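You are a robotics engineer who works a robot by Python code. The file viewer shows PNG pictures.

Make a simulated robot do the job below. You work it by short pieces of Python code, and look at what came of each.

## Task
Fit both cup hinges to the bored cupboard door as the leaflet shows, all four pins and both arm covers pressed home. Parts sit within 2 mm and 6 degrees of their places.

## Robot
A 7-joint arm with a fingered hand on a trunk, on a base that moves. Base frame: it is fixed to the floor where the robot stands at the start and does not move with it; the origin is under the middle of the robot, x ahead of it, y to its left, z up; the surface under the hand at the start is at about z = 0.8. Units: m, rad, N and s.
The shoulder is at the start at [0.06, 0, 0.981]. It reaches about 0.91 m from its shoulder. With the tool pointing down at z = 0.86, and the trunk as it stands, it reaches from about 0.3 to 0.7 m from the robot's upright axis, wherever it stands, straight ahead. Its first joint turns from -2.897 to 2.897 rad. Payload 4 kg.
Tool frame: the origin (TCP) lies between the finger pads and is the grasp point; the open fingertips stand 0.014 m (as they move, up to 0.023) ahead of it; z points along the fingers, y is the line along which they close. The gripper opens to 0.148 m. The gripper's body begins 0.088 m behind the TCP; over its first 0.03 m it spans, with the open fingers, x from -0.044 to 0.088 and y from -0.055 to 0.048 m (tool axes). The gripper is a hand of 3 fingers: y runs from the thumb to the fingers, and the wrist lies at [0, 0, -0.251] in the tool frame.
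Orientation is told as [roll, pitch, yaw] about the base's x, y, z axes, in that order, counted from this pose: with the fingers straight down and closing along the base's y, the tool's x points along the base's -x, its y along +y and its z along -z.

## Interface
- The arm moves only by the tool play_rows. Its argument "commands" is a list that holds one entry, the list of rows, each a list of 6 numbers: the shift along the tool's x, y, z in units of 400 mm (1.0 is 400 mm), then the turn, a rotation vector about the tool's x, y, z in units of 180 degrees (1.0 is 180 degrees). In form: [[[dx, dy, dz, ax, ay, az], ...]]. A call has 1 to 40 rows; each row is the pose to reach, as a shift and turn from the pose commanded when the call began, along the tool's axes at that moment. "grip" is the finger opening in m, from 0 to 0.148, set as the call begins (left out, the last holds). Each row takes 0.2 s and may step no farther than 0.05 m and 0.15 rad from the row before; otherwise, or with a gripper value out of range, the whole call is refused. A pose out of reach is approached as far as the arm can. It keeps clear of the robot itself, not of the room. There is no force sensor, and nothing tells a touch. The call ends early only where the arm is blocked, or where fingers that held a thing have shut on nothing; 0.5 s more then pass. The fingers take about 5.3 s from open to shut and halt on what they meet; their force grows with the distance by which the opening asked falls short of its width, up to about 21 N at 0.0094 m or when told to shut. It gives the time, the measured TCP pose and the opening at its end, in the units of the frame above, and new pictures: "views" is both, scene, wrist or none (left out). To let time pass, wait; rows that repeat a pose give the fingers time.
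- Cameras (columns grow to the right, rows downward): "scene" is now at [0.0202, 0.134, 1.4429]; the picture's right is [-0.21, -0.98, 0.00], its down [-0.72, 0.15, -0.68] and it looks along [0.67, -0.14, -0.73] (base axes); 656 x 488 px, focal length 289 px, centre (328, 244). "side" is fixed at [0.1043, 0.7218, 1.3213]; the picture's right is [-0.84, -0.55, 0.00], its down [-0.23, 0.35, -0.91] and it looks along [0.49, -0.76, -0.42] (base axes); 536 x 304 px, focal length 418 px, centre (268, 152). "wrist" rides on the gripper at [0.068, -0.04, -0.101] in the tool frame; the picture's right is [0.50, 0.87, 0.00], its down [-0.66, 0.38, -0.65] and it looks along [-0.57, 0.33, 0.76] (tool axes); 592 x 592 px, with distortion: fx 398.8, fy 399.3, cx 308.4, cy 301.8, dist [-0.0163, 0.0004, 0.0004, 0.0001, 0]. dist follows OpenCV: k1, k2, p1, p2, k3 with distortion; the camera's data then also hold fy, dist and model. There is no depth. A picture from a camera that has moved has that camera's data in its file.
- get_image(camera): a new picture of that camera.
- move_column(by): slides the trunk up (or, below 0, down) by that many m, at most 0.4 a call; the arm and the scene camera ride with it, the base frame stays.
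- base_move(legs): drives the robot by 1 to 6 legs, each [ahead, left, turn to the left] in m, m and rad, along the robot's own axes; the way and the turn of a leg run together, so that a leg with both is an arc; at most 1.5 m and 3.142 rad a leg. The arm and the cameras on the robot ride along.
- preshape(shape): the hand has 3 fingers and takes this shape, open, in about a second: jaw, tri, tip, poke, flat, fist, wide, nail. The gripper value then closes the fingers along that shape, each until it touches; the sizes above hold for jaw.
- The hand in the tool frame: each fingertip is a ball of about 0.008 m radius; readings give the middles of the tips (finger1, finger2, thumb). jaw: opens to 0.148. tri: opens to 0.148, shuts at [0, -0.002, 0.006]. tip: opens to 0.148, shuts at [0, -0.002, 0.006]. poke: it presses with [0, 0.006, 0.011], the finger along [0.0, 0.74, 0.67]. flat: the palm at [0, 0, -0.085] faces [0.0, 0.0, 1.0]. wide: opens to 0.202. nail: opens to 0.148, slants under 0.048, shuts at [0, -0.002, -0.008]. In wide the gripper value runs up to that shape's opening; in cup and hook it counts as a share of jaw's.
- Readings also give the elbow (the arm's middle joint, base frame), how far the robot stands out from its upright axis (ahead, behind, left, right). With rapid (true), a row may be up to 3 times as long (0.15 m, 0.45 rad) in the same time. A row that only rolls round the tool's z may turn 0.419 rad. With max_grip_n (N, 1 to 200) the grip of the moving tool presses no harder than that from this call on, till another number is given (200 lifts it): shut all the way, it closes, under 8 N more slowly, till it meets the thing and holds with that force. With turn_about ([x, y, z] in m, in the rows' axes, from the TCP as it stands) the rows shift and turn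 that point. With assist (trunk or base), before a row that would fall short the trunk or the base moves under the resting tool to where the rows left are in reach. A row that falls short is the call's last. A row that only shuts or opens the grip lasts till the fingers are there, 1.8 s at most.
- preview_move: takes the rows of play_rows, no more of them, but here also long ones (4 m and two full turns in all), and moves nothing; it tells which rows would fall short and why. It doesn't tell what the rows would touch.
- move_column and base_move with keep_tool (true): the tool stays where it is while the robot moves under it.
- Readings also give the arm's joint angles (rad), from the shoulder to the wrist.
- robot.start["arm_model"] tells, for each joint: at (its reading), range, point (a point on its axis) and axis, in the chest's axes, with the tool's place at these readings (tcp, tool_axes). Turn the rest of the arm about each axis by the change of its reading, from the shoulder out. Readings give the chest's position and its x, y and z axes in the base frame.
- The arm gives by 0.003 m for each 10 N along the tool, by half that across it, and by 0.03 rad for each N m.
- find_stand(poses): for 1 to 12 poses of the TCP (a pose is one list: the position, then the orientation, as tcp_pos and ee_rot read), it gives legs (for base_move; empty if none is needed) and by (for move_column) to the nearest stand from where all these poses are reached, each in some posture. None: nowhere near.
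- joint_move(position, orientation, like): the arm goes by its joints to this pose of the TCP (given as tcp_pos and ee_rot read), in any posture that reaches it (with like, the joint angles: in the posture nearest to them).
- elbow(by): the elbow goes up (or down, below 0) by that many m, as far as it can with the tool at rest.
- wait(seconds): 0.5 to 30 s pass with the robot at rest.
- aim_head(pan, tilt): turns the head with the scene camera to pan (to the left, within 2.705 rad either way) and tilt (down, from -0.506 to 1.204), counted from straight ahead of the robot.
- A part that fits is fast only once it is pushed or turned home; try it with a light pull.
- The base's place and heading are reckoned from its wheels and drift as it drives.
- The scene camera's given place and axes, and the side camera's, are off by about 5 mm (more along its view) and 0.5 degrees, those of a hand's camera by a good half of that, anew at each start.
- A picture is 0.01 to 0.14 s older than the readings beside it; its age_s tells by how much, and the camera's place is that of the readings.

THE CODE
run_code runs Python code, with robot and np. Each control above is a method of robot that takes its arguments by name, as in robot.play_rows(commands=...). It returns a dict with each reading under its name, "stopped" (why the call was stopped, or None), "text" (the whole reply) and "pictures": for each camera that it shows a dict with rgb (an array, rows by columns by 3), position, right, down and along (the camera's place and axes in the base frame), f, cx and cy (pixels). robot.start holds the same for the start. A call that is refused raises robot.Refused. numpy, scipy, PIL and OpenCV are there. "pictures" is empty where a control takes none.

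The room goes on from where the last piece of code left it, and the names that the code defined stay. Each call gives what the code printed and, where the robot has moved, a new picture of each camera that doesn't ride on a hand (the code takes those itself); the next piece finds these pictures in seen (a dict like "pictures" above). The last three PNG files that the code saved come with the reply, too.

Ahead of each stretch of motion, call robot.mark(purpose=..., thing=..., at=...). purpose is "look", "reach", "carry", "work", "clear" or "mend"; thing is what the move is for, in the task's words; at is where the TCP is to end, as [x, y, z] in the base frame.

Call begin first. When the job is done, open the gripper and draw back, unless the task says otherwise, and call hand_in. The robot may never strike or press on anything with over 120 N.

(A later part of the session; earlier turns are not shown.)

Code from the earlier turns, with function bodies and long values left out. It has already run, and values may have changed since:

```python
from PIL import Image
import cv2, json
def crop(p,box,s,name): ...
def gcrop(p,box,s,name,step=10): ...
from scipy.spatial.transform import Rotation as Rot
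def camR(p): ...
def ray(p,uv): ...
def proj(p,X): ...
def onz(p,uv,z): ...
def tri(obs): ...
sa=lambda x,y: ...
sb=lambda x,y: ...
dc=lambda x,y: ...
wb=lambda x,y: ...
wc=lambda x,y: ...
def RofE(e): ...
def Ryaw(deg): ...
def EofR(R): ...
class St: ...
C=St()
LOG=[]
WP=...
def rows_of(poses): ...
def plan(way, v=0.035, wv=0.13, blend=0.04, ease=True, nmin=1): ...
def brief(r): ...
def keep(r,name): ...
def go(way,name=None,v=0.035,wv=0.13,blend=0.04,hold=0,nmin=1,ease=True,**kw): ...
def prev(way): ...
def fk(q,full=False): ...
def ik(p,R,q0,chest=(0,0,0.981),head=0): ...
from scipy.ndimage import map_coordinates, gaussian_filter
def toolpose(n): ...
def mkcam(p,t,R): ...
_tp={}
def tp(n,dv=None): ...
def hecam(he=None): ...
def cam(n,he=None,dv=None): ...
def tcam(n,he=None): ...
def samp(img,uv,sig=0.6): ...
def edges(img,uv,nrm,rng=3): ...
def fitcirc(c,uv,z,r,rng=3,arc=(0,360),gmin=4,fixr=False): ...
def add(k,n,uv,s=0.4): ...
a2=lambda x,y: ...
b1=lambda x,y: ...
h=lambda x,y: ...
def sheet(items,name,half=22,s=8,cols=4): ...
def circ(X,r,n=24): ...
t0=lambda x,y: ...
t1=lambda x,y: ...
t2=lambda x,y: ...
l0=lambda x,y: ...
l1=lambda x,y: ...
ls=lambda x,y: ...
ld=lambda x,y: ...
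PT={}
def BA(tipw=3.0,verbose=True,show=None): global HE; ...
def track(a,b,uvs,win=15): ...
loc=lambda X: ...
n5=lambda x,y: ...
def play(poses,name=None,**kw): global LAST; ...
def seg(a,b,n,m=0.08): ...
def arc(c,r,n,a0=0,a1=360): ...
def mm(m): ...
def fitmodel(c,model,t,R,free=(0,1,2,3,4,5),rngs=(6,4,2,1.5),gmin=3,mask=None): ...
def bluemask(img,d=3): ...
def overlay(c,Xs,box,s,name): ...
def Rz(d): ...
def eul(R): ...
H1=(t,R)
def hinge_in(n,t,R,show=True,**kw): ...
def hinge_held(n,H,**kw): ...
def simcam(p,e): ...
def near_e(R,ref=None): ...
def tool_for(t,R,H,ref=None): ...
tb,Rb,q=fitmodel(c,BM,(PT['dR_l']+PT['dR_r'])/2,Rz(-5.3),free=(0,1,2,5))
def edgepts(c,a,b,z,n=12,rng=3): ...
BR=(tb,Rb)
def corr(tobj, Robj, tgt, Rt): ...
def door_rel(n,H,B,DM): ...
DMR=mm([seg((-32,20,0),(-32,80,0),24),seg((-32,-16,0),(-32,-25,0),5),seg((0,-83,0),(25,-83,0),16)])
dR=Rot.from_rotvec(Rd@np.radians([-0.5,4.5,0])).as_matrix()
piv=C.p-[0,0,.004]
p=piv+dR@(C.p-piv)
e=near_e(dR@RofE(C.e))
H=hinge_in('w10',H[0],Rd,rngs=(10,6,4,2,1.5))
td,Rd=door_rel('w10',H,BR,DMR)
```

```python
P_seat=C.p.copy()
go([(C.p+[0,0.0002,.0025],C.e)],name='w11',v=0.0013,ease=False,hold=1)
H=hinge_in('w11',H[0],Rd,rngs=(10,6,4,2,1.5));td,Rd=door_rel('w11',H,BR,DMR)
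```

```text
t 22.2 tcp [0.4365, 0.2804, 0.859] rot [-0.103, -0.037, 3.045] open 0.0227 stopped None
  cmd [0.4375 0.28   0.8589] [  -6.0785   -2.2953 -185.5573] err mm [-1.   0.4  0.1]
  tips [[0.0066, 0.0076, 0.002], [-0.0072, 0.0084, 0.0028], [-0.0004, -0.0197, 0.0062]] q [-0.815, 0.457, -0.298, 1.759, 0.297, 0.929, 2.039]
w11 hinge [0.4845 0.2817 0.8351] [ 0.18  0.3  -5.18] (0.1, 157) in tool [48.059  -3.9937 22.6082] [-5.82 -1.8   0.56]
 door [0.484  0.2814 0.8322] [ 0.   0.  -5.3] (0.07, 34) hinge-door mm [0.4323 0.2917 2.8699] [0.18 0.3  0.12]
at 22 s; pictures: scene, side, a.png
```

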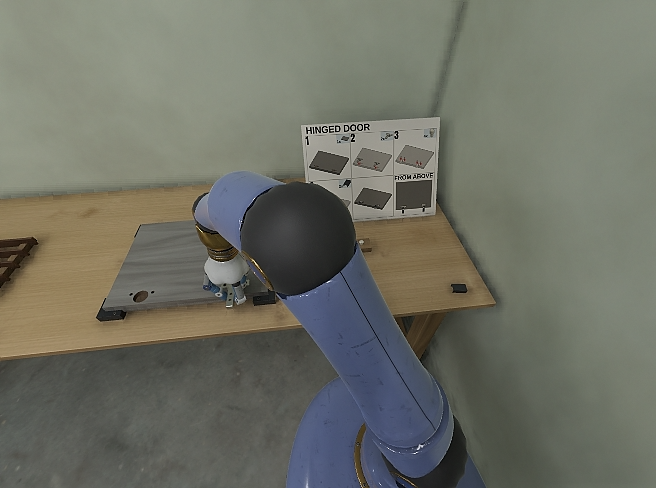

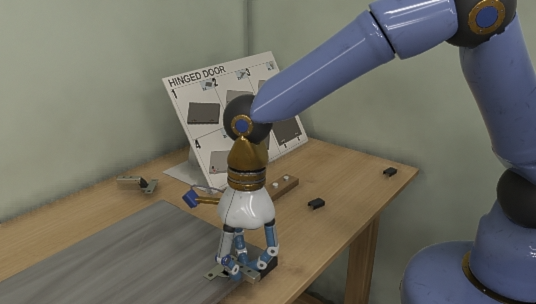

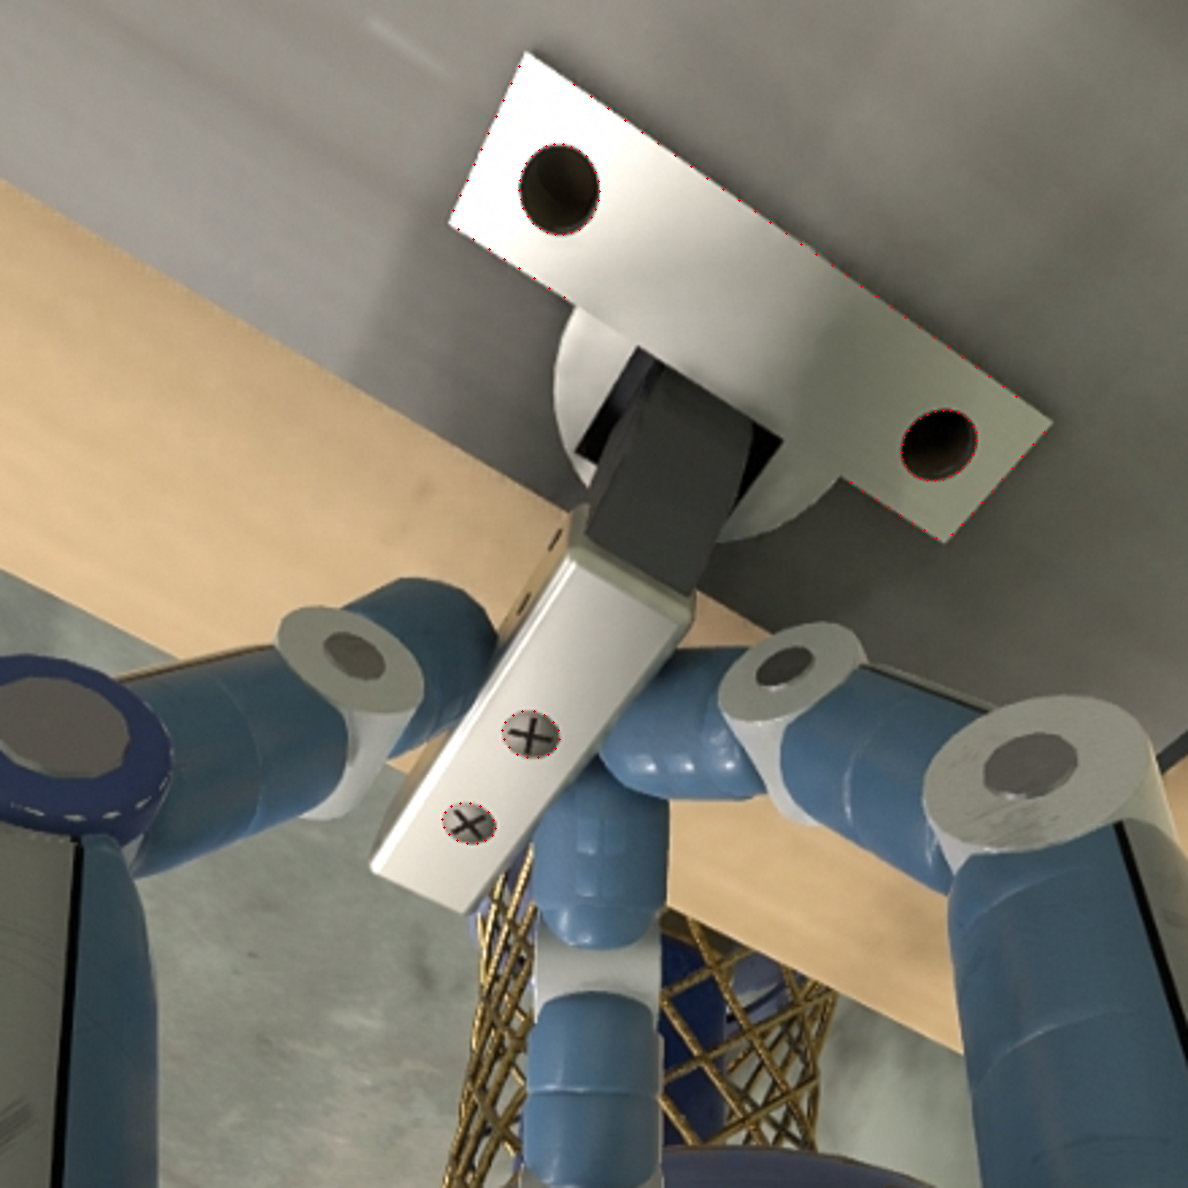

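```python
c=cam('w2b')
HMf=mm([seg((9,35,0),(-9,35,0),10),seg((9,-35,0),(-9,-35,0),10),seg((-9,35,0),(-9,19,0),8),seg((-9,-35,0),(-9,-27,0),5),arc((0,26,0),4.25,15,-90,90),arc((0,-26,0),4.25,15,-90,90)])
t,R,q=fitmodel(c,HMf,*H1,free=(0,1,5),rngs=(3,2,1.5));print(t,q)
L=seg((9,-35,0),(9,35,0),12,0)[:,:3]/1e3
overlay(c,[t+(L-[0,0,d])@R.T for d in (0,.001,.002,.003)],(95,108,165,158),16,'a.png')
ds=np.arange(-.002,.005,.0004);L=seg((9,14,0),(9,33,0),30,0)[:,:3]/1e3
for d in ds: print(round(d*1e3,1),samp(c['rgb'],proj(c,t+(L-[0,0,d])@R.T),.01).mean(0).round(0))
sheet([(WP[n]['rgb'],u,[]) for n in ('w8','w9','w10','w11') for u in ((307,71),(446,164))],'b.png',20,8)
```

```text
[0.4168 0.064  0.8107] (0.1, 63)
-2.0 [166. 164. 143.]
-1.6 [167. 164. 143.]
-1.2 [169. 165. 143.]
-0.8 [170. 164. 140.]
-0.4 [168. 158. 132.]
0.0 [161. 148. 119.]
0.4 [154. 138. 107.]
0.8 [151. 132. 100.]
1.2 [149. 128.  96.]
1.6 [142. 120.  89.]
2.0 [129. 108.  78.]
2.4 [117.  96.  67.]
2.8 [110.  90.  62.]
3.2 [108.  88.  62.]
3.6 [108.  89.  64.]
4.0 [109.  91.  66.]
4.4 [110.  91.  67.]
4.8 [110.  91.  67.]
at 22 s; pictures: a.png, b.png
```

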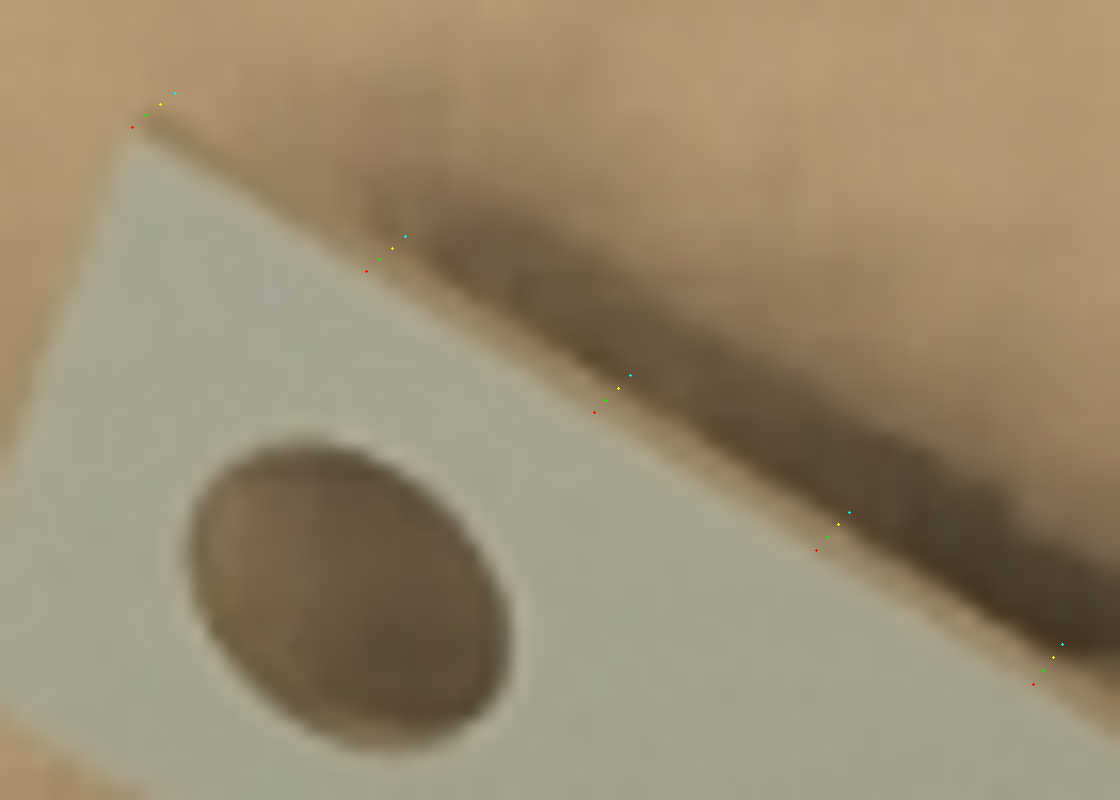

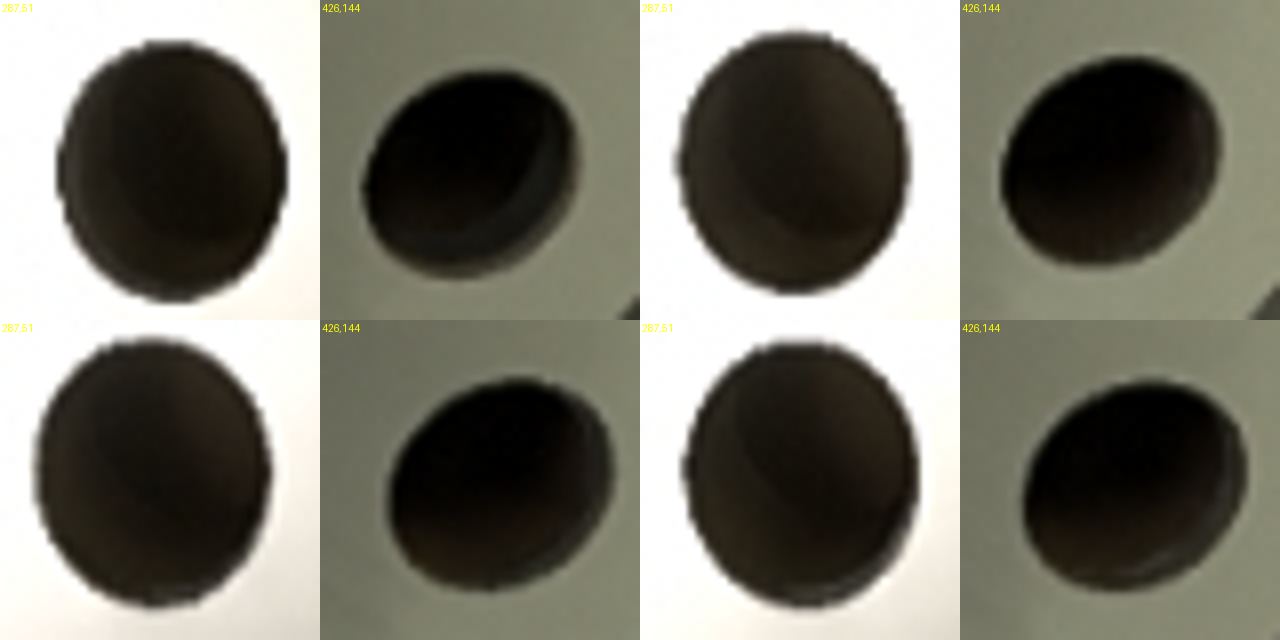

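```python
go([(C.p-[0,0.0001,.0018],C.e)],v=0.001,ease=False)
robot.mark(purpose='clear',thing='cup hinge in the right bore',at=(C.p+[0,0,.04]).tolist())
play([(C.p,C.e)]*3,name='w12',grip=0.046)
H=hinge_in('w12',H[0],Rd,rngs=(10,6,4,2,1.5));td,Rd=door_rel('w12',H,BR,DMR)
sheet([(WP[n]['rgb'],u,[]) for n in ('w12',) for u in ((307,71),(446,164))],'b.png',24,10)
```

```text
t 22.8 tcp [0.4383, 0.2804, 0.8591] rot [-0.103, -0.037, 3.045] open 0.0227 stopped None
  cmd [0.4375 0.2799 0.8571] [  -6.0785   -2.2953 -185.5573] err mm [0.8 0.5 2. ]
  tips [[0.0066, 0.0076, 0.002], [-0.0072, 0.0084, 0.0028], [-0.0004, -0.0197, 0.0062]] q [-0.815, 0.459, -0.298, 1.759, 0.298, 0.927, 2.039]
t 24.1 tcp [0.4379, 0.2794, 0.8578] rot [-0.103, -0.037, 3.045] open 0.0454 stopped None
  cmd [0.4375 0.2799 0.8571] [  -6.0785   -2.2953 -185.5573] err mm [ 0.4 -0.5  0.7]
  tips [[0.0265, 0.0163, 0.006], [-0.026, 0.0163, 0.006], [-0.0001, -0.0312, 0.0065]] q [-0.815, 0.463, -0.297, 1.761, 0.298, 0.925, 2.039]
w12 hinge [0.4847 0.2808 0.8352] [ 0.02  0.15 -5.8 ] (0.1, 155) in tool [48.0942 -3.6983 20.9004] [-5.93 -2.06 -0.06]
 door [0.4839 0.2804 0.8322] [ 0.    0.   -5.32] (0.02, 31) hinge-door mm [0.7114 0.5061 2.9639] [ 0.02  0.15 -0.48]
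at 24 s; pictures: scene, side, a.png, b.png
```

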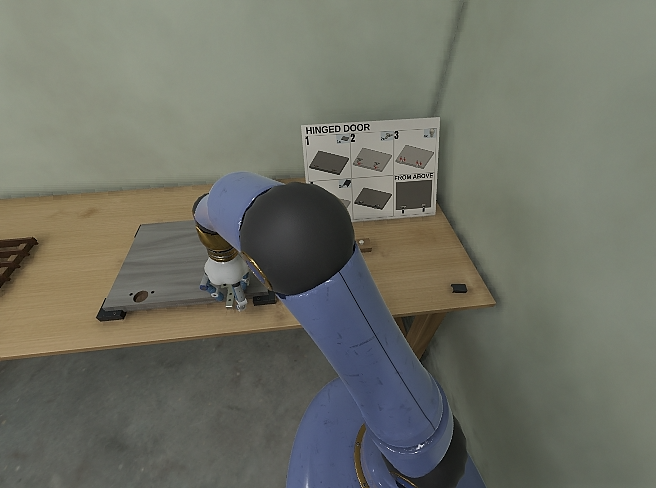

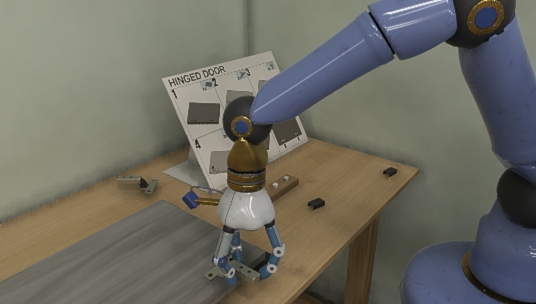

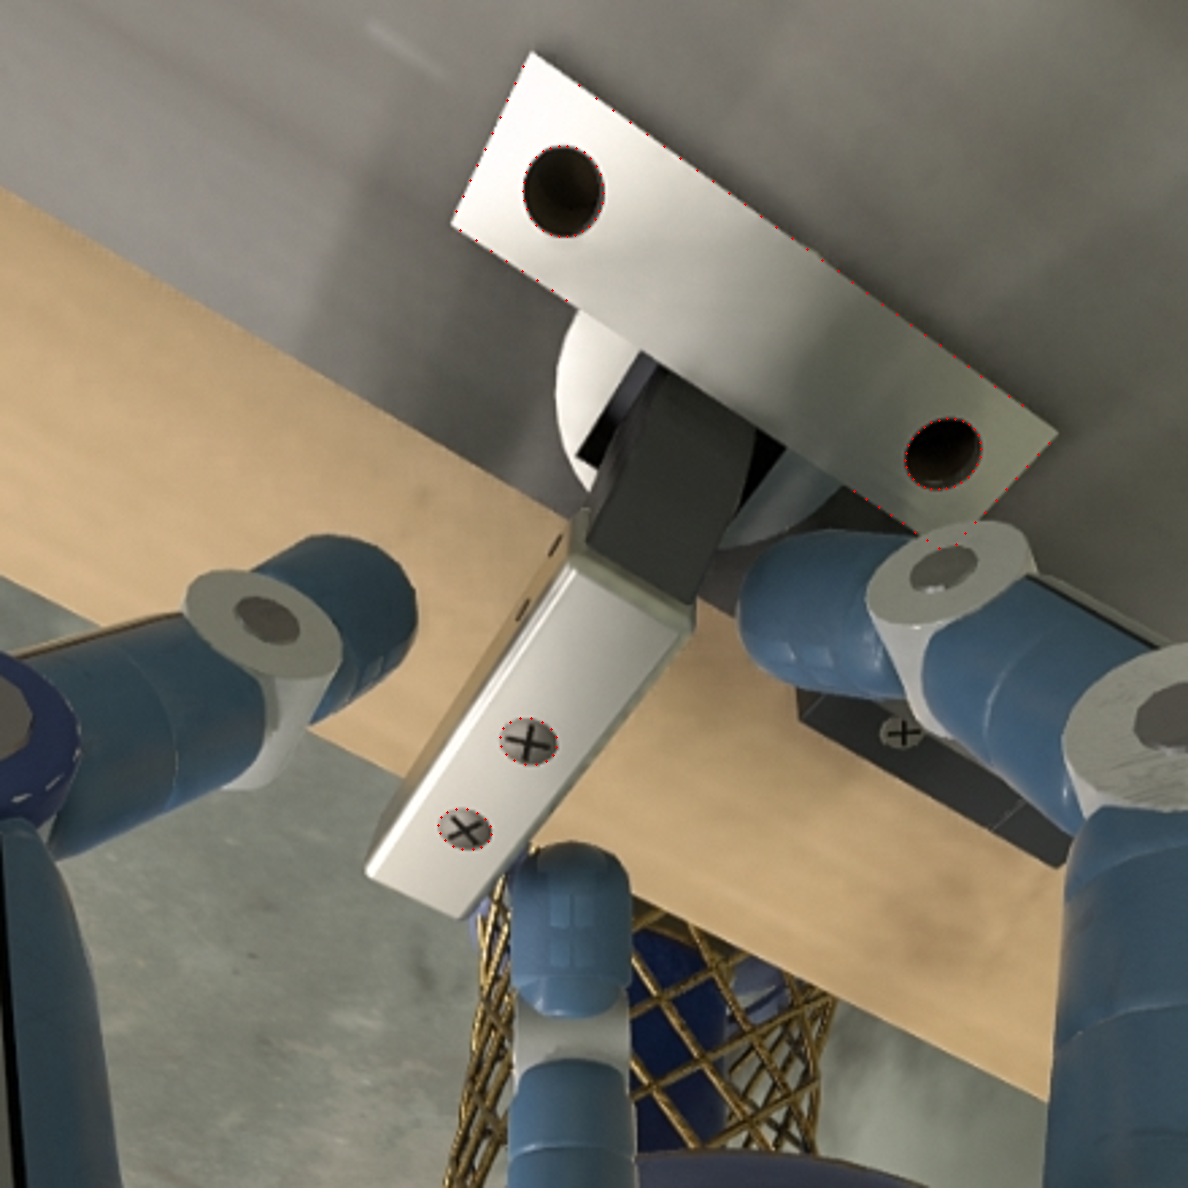

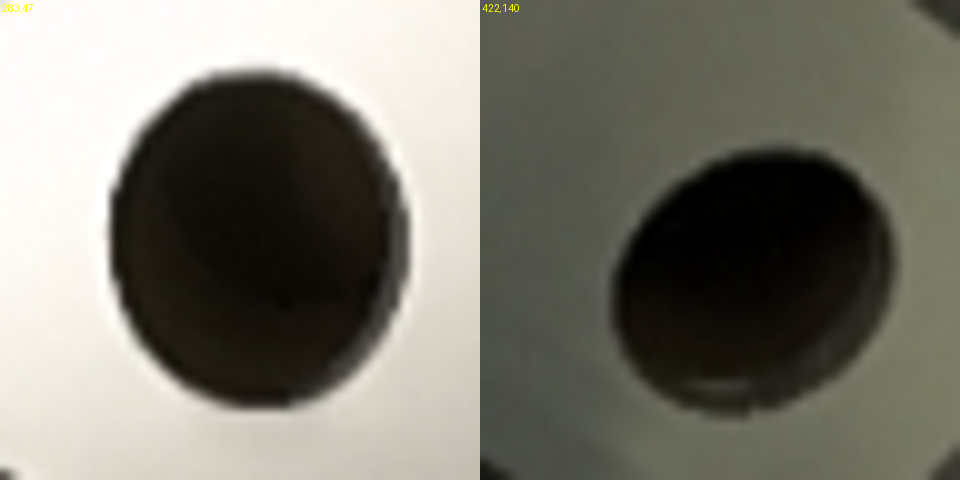

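```python
for cp,ce,r in LOG[-7:]:
    a,b=fk(np.array(r['joint angles']));print(cp,a+[0,0,0.981]-cp,r['chest position'],r['trunk travel left (down, up)'])
# rectify door plane from several views
def rect(c,t,R,xr,yr,res=0.0002):
    xs=np.arange(xr[1],xr[0],-res);ys=np.arange(yr[1],yr[0],-res);Y,X=np.meshgrid(ys,xs)
    u=proj(c,t+np.c_[X.ravel(),Y.ravel(),0*X.ravel()]@R.T)-.5
    return cv2.remap(c['rgb'],u[:,0].reshape(X.shape).astype('float32'),u[:,1].reshape(X.shape).astype('float32'),cv2.INTER_CUBIC)
for n in ('w7','w8','w9','w10','w11','w12'):
    c=cam(n);out=[]
    # door edge, table edge (hinge frame x), as seen with this view's pose
    for x,z,ys in ((-.032,tb[2],(.025,.075)),(-.1085,.798,(.03,.09))):
        a=proj(c,tb+Rb@[x,ys[0],z-tb[2]]);b=proj(c,tb+Rb@[x,ys[1],z-tb[2]])
        E=(edgepts(c,a,b,z,20,8)-tb)@Rb*1e3;out.append(np.median(E[:,0]))
    print(n,np.round(out,2))
Image.fromarray(np.vstack([np.hstack([rect(cam(n),tb,Rb,(-.04,.04),(-.05,.07)) for n in ns]) for ns in (('w6','w9'),('w10','w11'),('w12','w8'))])).save('a.png')
```

```text
[0.4366 0.2803 0.8723] [-0.0003 -0.0003  0.0005] [-0.0, -0.0013, 0.9813] [-0.416, 0.174]
[0.4371 0.2803 0.8622] [ 0.0008 -0.0006  0.0003] [0.0001, -0.0012, 0.9813] [-0.416, 0.174]
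[0.4371 0.2798 0.8564] [-0.001   0.0002  0.0005] [-0.0001, -0.0012, 0.9813] [-0.416, 0.174]
[0.4375 0.2798 0.8564] [-0.0003 -0.0006  0.0012] [-0.0001, -0.0013, 0.9813] [-0.416, 0.174]
[0.4375 0.28   0.8589] [0.0001 0.0002 0.0008] [0.0001, -0.0013, 0.9813] [-0.416, 0.174]
[0.4375 0.2799 0.8571] [0.0003 0.0005 0.0017] [-0.0, -0.0013, 0.9813] [-0.416, 0.174]
[0.4375 0.2799 0.8571] [-0.0005  0.0002 -0.0008] [0.0001, -0.0013, 0.9813] [-0.416, 0.174]
w7 [ -32.2  -112.64]
w8 [ -31.86 -112.28]
w9 [ -32.16 -112.6 ]
w10 [ -32.61 -112.82]
w11 [ -32.87 -113.56]
w12 [ -32.83 -111.57]
at 24 s; pictures: a.png
```

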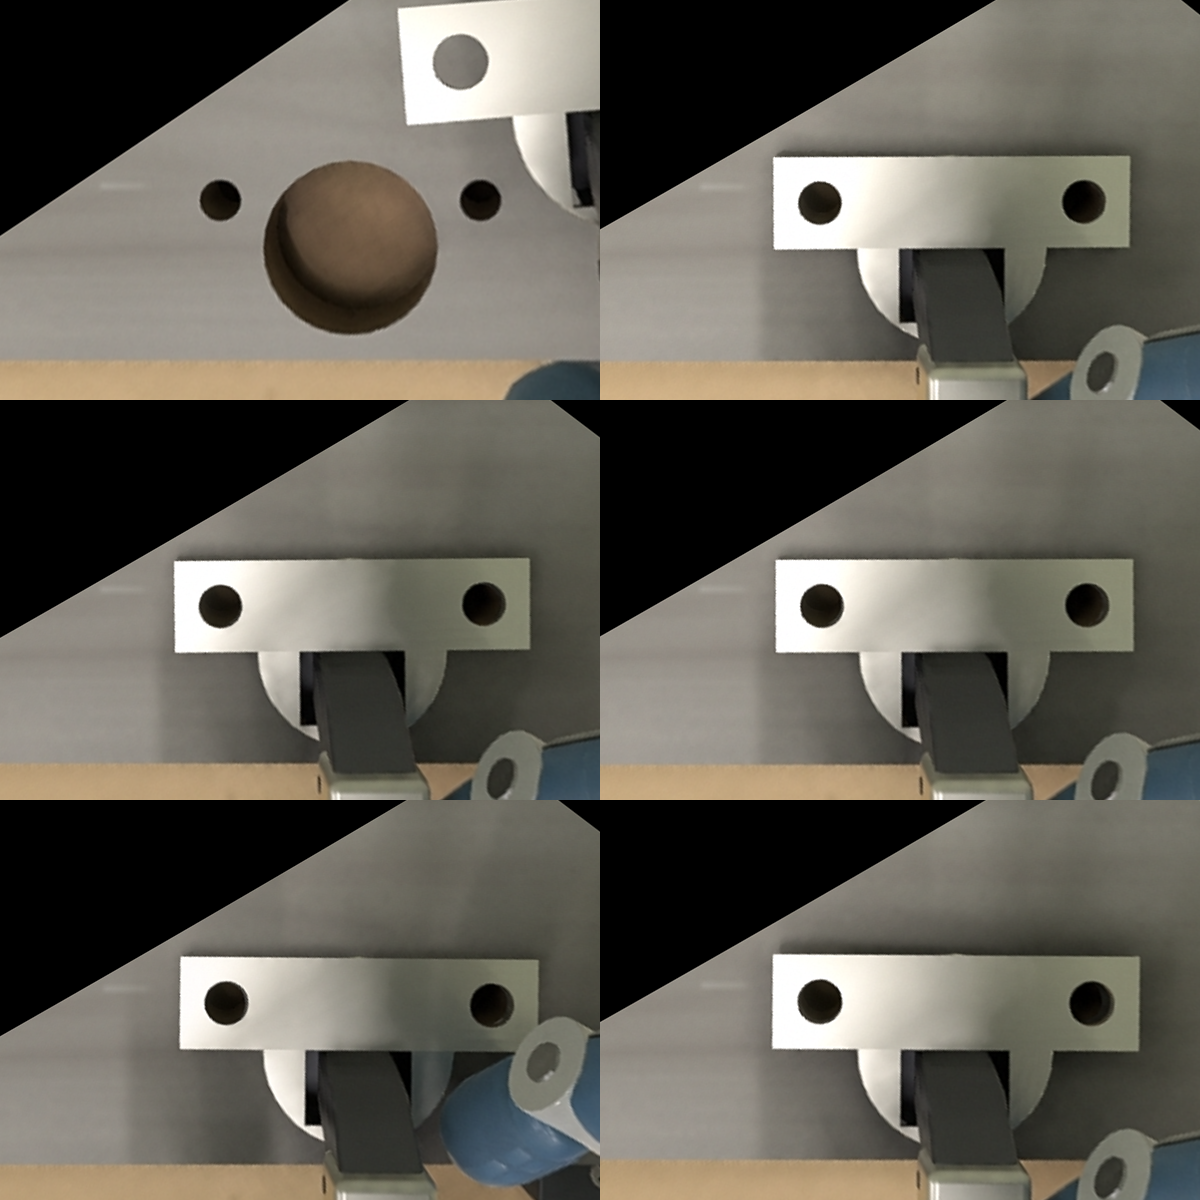

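```python
def gray(a): return a.astype(np.float32).mean(2)
def hp(g,s=12): return gaussian_filter(g,1.2)/gaussian_filter(g,s)-1
def shift(a,b,m=12):
    r=cv2.matchTemplate(b.astype('float32'),a[m:-m,m:-m].astype('float32'),cv2.TM_CCOEFF_NORMED);i,j=np.unravel_index(r.argmax(),r.shape)
    f=lambda l,c,r_:(l-r_)/(2*(l-2*c+r_))
    try: return i-m+f(r[i-1,j],r[i,j],r[i+1,j]),j-m+f(r[i,j-1],r[i,j],r[i,j+1]),r.max()
    except: return np.nan,np.nan,0
ref=hp(gray(rect(cam('w6'),tb,Rb,(-.004,.009),(.037,.054))))
for n in ('w6','w7','w8','w9','w10','w11','w12'):
    c=cam(n);out=[]
    for x,z,ys in ((-.032,tb[2],(.025,.075)),(-.1125,.798,(.065,.11))):
        a=proj(c,tb+Rb@[x,ys[0],z-tb[2]]);b=proj(c,tb+Rb@[x,ys[1],z-tb[2]])
        E=(edgepts(c,a,b,z,40,4)-tb)@Rb*1e3;out.append(np.median(E[:,0]))
    s=shift(ref,hp(gray(rect(c,tb,Rb,(-.004,.009),(.037,.054)))))
    print(n,np.round(out,2),'sep',round(out[0]-out[1],2),'scratch dx,dy',np.round(-np.array(s[:2])*.2,2),round(s[2],2),'cam',Rb.T@(c['position']-tb))
```

```text
w6 [ -32.01 -112.36] sep 80.34 scratch dx,dy [0. 0.] 1.0 cam [ 0.0504 -0.0244  0.1755]
w7 [ -32.21 -112.63] sep 80.42 scratch dx,dy [-0.02  0.57] 0.99 cam [0.0157 0.0226 0.1522]
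w8 [ -31.88 -112.31] sep 80.44 scratch dx,dy [0.4  0.61] 0.99 cam [0.0181 0.0234 0.1408]
w9 [ -32.19 -112.68] sep 80.49 scratch dx,dy [-0.38 -0.38] 0.99 cam [0.0173 0.0227 0.1359]
w10 [ -32.6  -112.82] sep 80.22 scratch dx,dy [-1.02 -2.25] 0.98 cam [0.0258 0.0237 0.1303]
w11 [ -32.86 -113.6 ] sep 80.74 scratch dx,dy [nan nan] 0 cam [0.0262 0.0238 0.1323]
w12 [ -32.84 -113.7 ] sep 80.86 scratch dx,dy [nan nan] 0 cam [0.0264 0.0234 0.1307]
at 24 s; pictures: none, as the robot has not moved
```

```python
HR=(H[0]-[0,0,.001],H[1])
c=cam('D0')
for x,y in [(660,670),(697,660),(712,580),(735,520),(790,440),(855,400),(835,300),(357,790),(400,650)]:
    o,d=ray(c,(330+x/5,130+y/5));s=((np.array([.06,0])-o[:2])@d[:2])/(d[:2]@d[:2]);X=o+s*d;print((x,y),'r',round(np.linalg.norm(X[:2]-[.06,0]),3),'z',round(X[2],3))
# platform front from scene and wrist silhouettes in the plane y=0
for n,uv in [('S0',(365,370)),('w6',h(560,828)),('w6',h(735,885))]:
    o,d=ray(cam(n),uv);print(n,[np.round(o+d*(x-o[0])/d[0],3) for x in (.2,.22,.24,.26)])
print('table corner',tri([(cam('D0'),(330+443/5,130+197/5)),(cam('S1'),(80+1246/3,150+461/3))]))
X=tri([(cam('D0'),(330+443/5,130+197/5)),(cam('S1'),(80+1246/3,150+461/3))])[0]
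for dz in (0,.01,.02,.03):print(dz,(proj(c,X-[0,0,dz])-[330,130])*5)
for uv in [(432,315),(400,378)]:
    o,d=ray(cam('S0'),uv);print([(np.round(o+d*(y-o[1])/d[1],3),np.round((proj(c,o+d*(y-o[1])/d[1])-[330,130])*5)) for y in (-.15,-.2,-.25)])
print(PT['h2s1'],PT['h2s2'],onz(cam('S0'),sa(459,122),.835),onz(cam('D0'),dc(155,85),.835),onz(cam('D0'),dc(121,85),.835),onz(cam('D0'),dc(244,155),.811),onz(cam('D0'),dc(270,102),.811))
print('leaflet',[tri([(cam('S0'),a),(cam('D0'),b)])[0] for a,b in [(ls(77,142),ld(70,232)),(ls(137,845),ld(383,925))]],onz(cam('D0'),ld(75,795),.799))
print('wall',onz(cam('S0'),sa(0,100),.798),onz(cam('S0'),sa(660,55),.798))
```

```text
(660, 670) r 0.077 z 0.807
(697, 660) r 0.066 z 0.815
(712, 580) r 0.068 z 0.851
(735, 520) r 0.066 z 0.878
(790, 440) r 0.056 z 0.915
(855, 400) r 0.04 z 0.936
(835, 300) r 0.054 z 0.971
(357, 790) r 0.173 z 0.722
(400, 650) r 0.167 z 0.793
S0 [array([0.2  , 0.025, 0.868]), array([0.22 , 0.013, 0.804]), array([0.24 , 0.001, 0.74 ]), array([ 0.26 , -0.011,  0.677])]
w6 [array([0.2  , 0.127, 0.729]), array([0.22 , 0.135, 0.746]), array([0.24 , 0.143, 0.763]), array([0.26 , 0.15 , 0.779])]
w6 [array([0.2  , 0.013, 0.717]), array([0.22 , 0.027, 0.735]), array([0.24 , 0.042, 0.752]), array([0.26 , 0.056, 0.77 ])]
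table corner (array([ 0.3141, -0.3672,  0.7957]), [array([-0.1, -0.1]), array([0.1, 0.2])])
0 [442.2811 196.4496]
0.01 [439.4342 212.511 ]
0.02 [436.6079 228.4561]
0.03 [433.8021 244.286 ]
[(array([ 0.279, -0.15 ,  0.876]), array([419., 241.])), (array([ 0.325, -0.2  ,  0.776]), array([324., 354.])), (array([ 0.37 , -0.25 ,  0.676]), array([245., 447.]))]
[(array([ 0.275, -0.15 ,  0.479]), array([311., 907.])), (array([ 0.32 , -0.2  ,  0.309]), array([ 225., 1035.])), (array([ 0.365, -0.25 ,  0.139]), array([ 156., 1139.]))]
[0.8763 0.1455 0.8333] [0.8894 0.1553 0.834 ] [0.8729 0.1455 0.835 ] [0.8741 0.1473 0.835 ] [0.8879 0.1565 0.835 ] [0.8203 0.1432 0.811 ] [0.8496 0.0991 0.811 ]
leaflet [array([0.8451, 0.0429, 1.0607]), array([0.6907, 0.0564, 0.8018])] [0.8811 0.0411 0.799 ]
wall [0.9969 0.387  0.798 ] [0.9629 0.0322 0.798 ]
at 24 s; pictures: none, as the robot has not moved
```

```python
go([(C.p+[0.002,0,.045],C.e)],name='w13',v=0.02,grip=0.05)
H=hinge_in('w13',*HR,rngs=(10,6,4,2,1.5),show=False);td,Rd=door_rel('w13',H,BR,mm([seg((-32,20,0),(-32,80,0),24),seg((0,-83,0),(45,-83,0),16)]))
robot.mark(purpose='reach',thing='far cup hinge',at=[0.872,0.150,0.836])
go([((0.46,0.273,0.915),[0,0,np.radians(-170)]),((0.56,0.24,0.915),-85)],name='w14',v=0.035,wv=0.14)
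r=robot.move_column(by=-0.11,keep_tool=True);print(r['text'])
crop(WP['w14'],(0,0,592,592),1.5,'a.png')
```

```text
t 25.5 tcp [0.4395, 0.2783, 0.9016] rot [-0.103, -0.037, 3.045] open 0.0484 stopped None
  cmd [0.4395 0.2799 0.9021] [  -6.0785   -2.2953 -185.5573] err mm [ 0.  -1.6 -0.5]
  tips [[0.0277, 0.017, 0.006], [-0.0287, 0.0162, 0.0062], [-0.0001, -0.0335, 0.0057]] q [-0.822, 0.405, -0.312, 1.695, 0.265, 1.042, 2.072]
w13 hinge [0.4848 0.2812 0.8346] [ 0.11  0.16 -5.84] (0.1, 158) in tool [47.8765  0.5327 65.7534] [-5.86 -2.05 -0.1 ]
 door [0.4845 0.2813 0.8322] [ 0.    0.   -5.25] (0.08, 35) hinge-door mm [ 0.3041 -0.1495  2.4199] [ 0.11  0.16 -0.59]
t 29.0 tcp [0.5587, 0.2399, 0.9146] rot [0.004, -0.003, -1.484] open 0.0484 stopped None
  cmd [0.56  0.24  0.915] [  0.   0. -85.] err mm [-1.3 -0.1 -0.4]
  tips [[0.0277, 0.017, 0.006], [-0.0287, 0.0162, 0.0062], [-0.0001, -0.0335, 0.0057]] q [-0.45, 0.654, -0.003, 1.215, -0.002, 1.271, 0.361]
t: 31.1
tcp_pos: [0.5603, 0.2403, 0.9147]
ee_rot: [-0.001, 0.0, -1.487]
opening: 0.0487
shape: jaw
fingertips: [[0.0277, 0.017, 0.006], [-0.0287, 0.0162, 0.0062], [-0.0001, -0.0335, 0.0057]]
joint angles: [-0.452, 0.653, -0.012, 0.878, 0.007, 1.613, 0.358]
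elbow: [0.2701, 0.1038, 1.1155]
trunk travel left (down, up): [-0.306, 0.284]
robot x, y, heading: [0.0004, 0.0021, -0.001]
stands out: [0.611, 0.285, 0.331, 0.261]
chest position: [-0.0005, 0.0004, 0.872]
chest axes: [[1.0, 0.0, -0.0001], [0.0, 1.0, -0.0001], [0.0001, 0.0001, 1.0]]
head pan, tilt: [-0.209, 0.822]
at 31 s; pictures: scene, side, a.png
```

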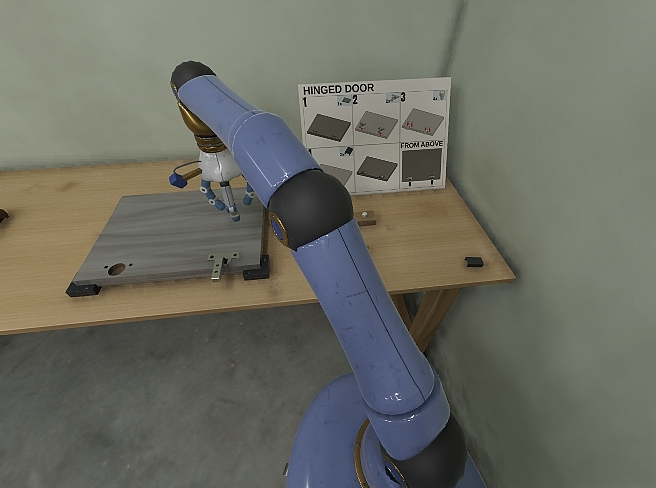

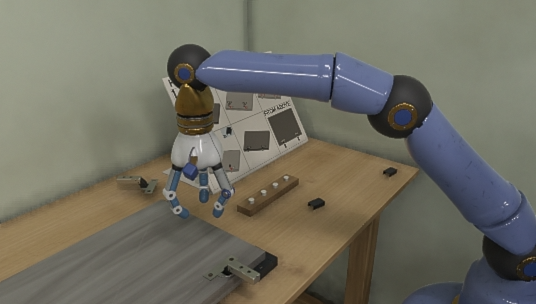

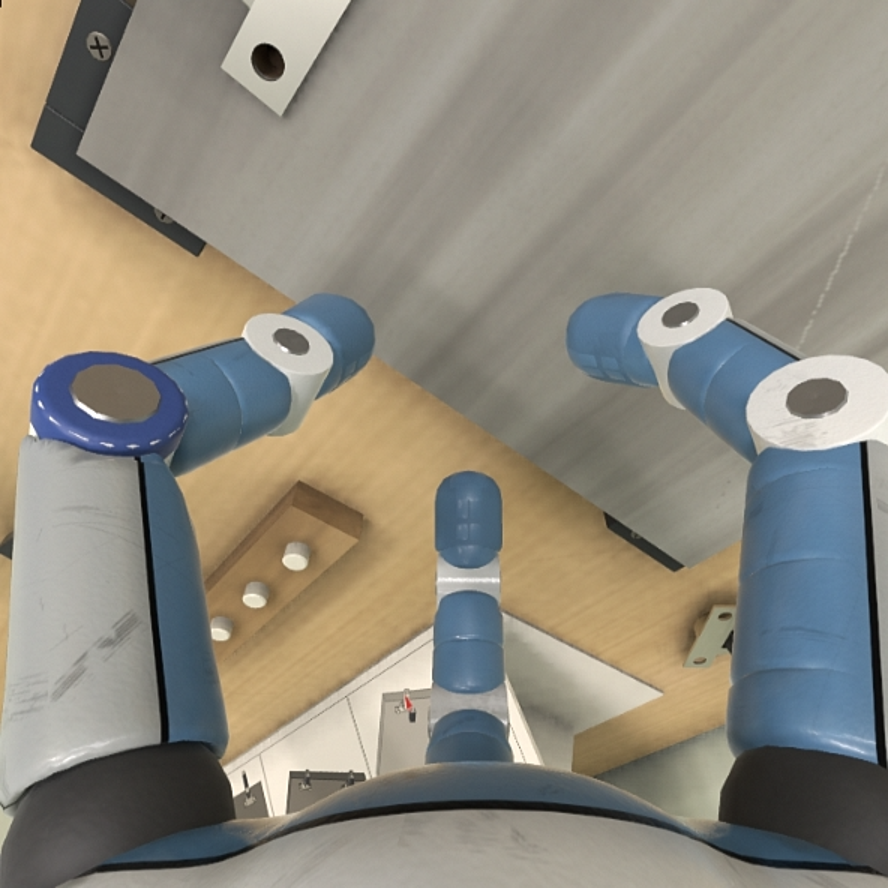

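```python
HR=(H[0],H[1]);HRrel=(Rd.T@(H[0]-td),Rd.T@H[1])
S2=seen['scene'];D2=seen['side']
r=robot.base_move(legs=[[0.213,0.168,0]],keep_tool=True);print(r['text']);LAST=r
keep(robot.get_image(camera='wrist'),'w15')
Image.fromarray(np.hstack([WP['w14']['rgb'],WP['w15']['rgb']])).save('a.png')
prev([((0.72,0.2,0.905),-25),((0.86,0.155,0.885),33.7),((0.871,0.151,0.865),33.7),((0.871,0.151,0.835),33.7)])
```

```text
t: 37.2
tcp_pos: [0.558, 0.2359, 0.916]
ee_rot: [-0.004, 0.001, -1.487]
opening: 0.0487
shape: jaw
fingertips: [[0.0277, 0.017, 0.006], [-0.0287, 0.0162, 0.0062], [-0.0001, -0.0335, 0.0057]]
joint angles: [-0.333, -0.185, -0.077, 2.002, -0.014, 1.326, 0.176]
elbow: [0.2489, 0.1527, 1.2108]
trunk travel left (down, up): [-0.307, 0.283]
robot x, y, heading: [0.2135, 0.1659, 0.0]
stands out: [0.397, 0.321, 0.323, 0.294]
chest position: [0.2114, 0.1673, 0.8718]
chest axes: [[1.0, -0.0008, 0.0001], [0.0008, 1.0, 0.0], [-0.0001, 0.0, 1.0]]
head pan, tilt: [-0.209, 0.822]
every row is in reach
fingertips at the last pose, as now bent (base frame): [[0.836, 0.146, 0.828], [0.883, 0.176, 0.828], [0.887, 0.119, 0.828]]
at 37 s; pictures: scene, side, a.png
```

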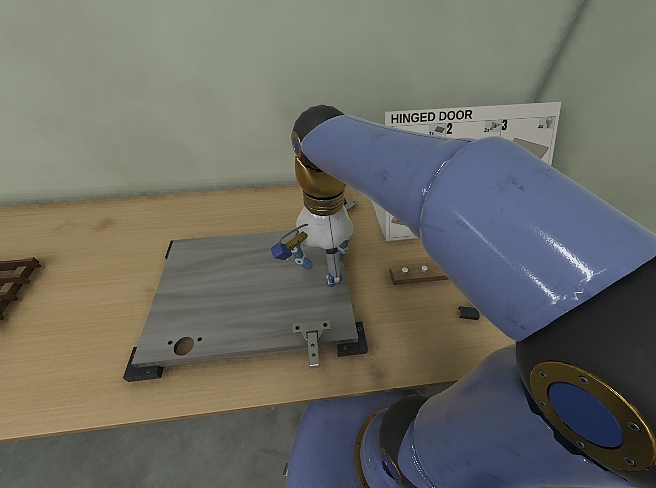

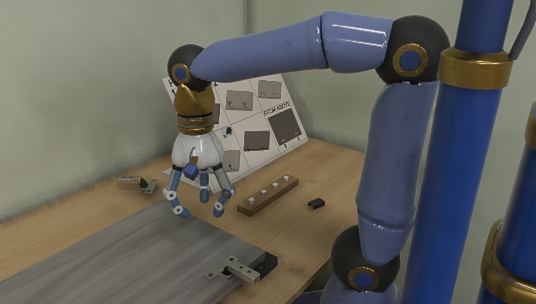

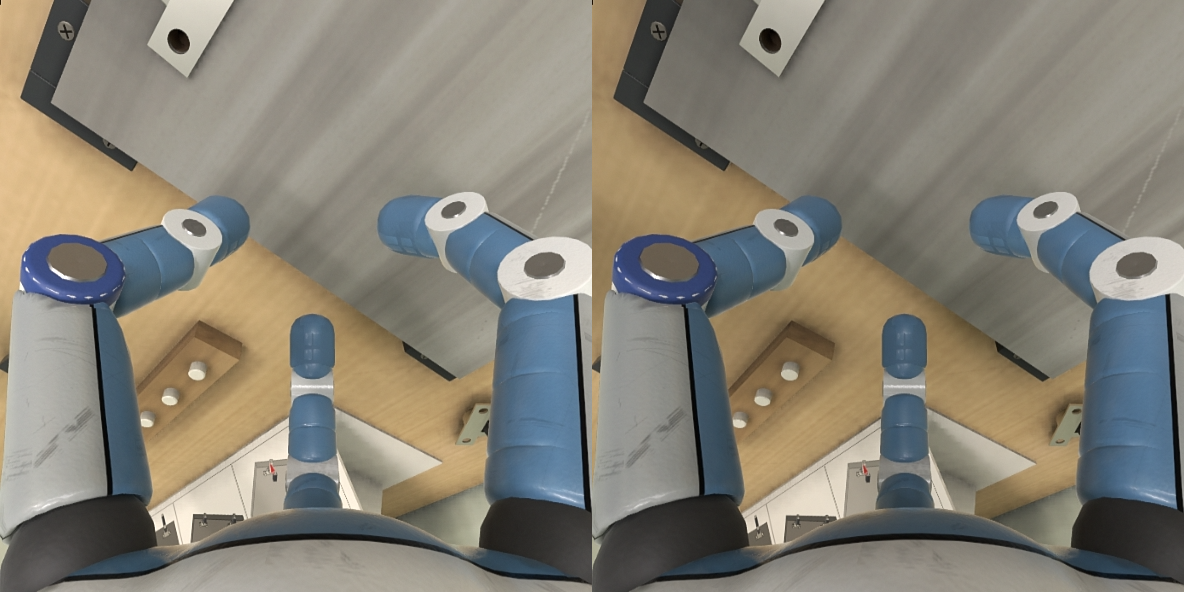

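```python
print(WP['w14']['position'],WP['w15']['position'])
OFF=np.array([0.002,0.004,0.0])
def brief(r):
    print('t',r['t'],'tcp',r['tcp_pos'],'rot',r['ee_rot'],'open',r['opening'],'stopped',r['stopped'])
    print('  cmd',C.p,np.degrees(C.e),'err mm',np.round((np.array(r['tcp_pos'])+OFF-C.p)*1e3,1),'trunk',r['chest position'][2])
    print('  tips',r['fingertips'],'q',r['joint angles'])
def keep(r,name):
    p=r['pictures']['wrist']; WP[name]=dict(p,position=p['position']+OFF,tcp=np.array(LAST['tcp_pos'])+OFF,rot=np.array(LAST['ee_rot']),cp=C.p.copy(),ce=C.e.copy(),tips=np.array(LAST['fingertips']))
    _tp.pop(name,None);return WP[name]
c=cam('w14');A=onz(c,(725/1.5,615/1.5),.8112);B=onz(c,(700/1.5,660/1.5),.8112);print(A,B)
M2=(A+B+np.array([.8203,.1432,.8112])+[.8496,.0991,.8112])/4
G=M2+Rz(213.7)@[-.046,-.0053,0];print(M2,G)
go([((0.80,0.175,0.905),12),((G[0],G[1],0.872),33.7)],name='w16',v=0.03,wv=0.13,blend=0.05)
crop(WP['w16'],(0,0,592,592),2,'b.png')
H=hinge_in('w16',M2,Rz(213.7),rngs=(14,10,6,4,2,1.5))
```

```text
[0.5116 0.3047 1.015 ] [0.5117 0.3012 1.0155]
[0.8206 0.1416 0.8112] [0.8494 0.0981 0.8112]
[0.835  0.1205 0.8112] [0.8703 0.1504 0.8112]
t 41.4 tcp [0.8697, 0.1451, 0.8708] rot [0.0, 0.001, 0.588] open 0.0487 stopped None
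  cmd [0.8703 0.1504 0.872 ] [ 0.   0.  33.7] err mm [ 1.4 -1.3 -1.2] trunk 0.8718
  tips [[0.0277, 0.017, 0.006], [-0.0287, 0.0162, 0.0062], [-0.0001, -0.0335, 0.0057]] q [0.031, 0.852, 0.005, 0.658, -0.003, 1.634, -2.189]
w16 hinge [0.8385 0.1223 0.8117] [   0.45    0.18 -146.81] (0.1, 150) in tool [41.9019 -5.7996 59.7213] [ 0.48  0.24 -0.46]
at 41 s; pictures: scene, side, b.png, a.png
```

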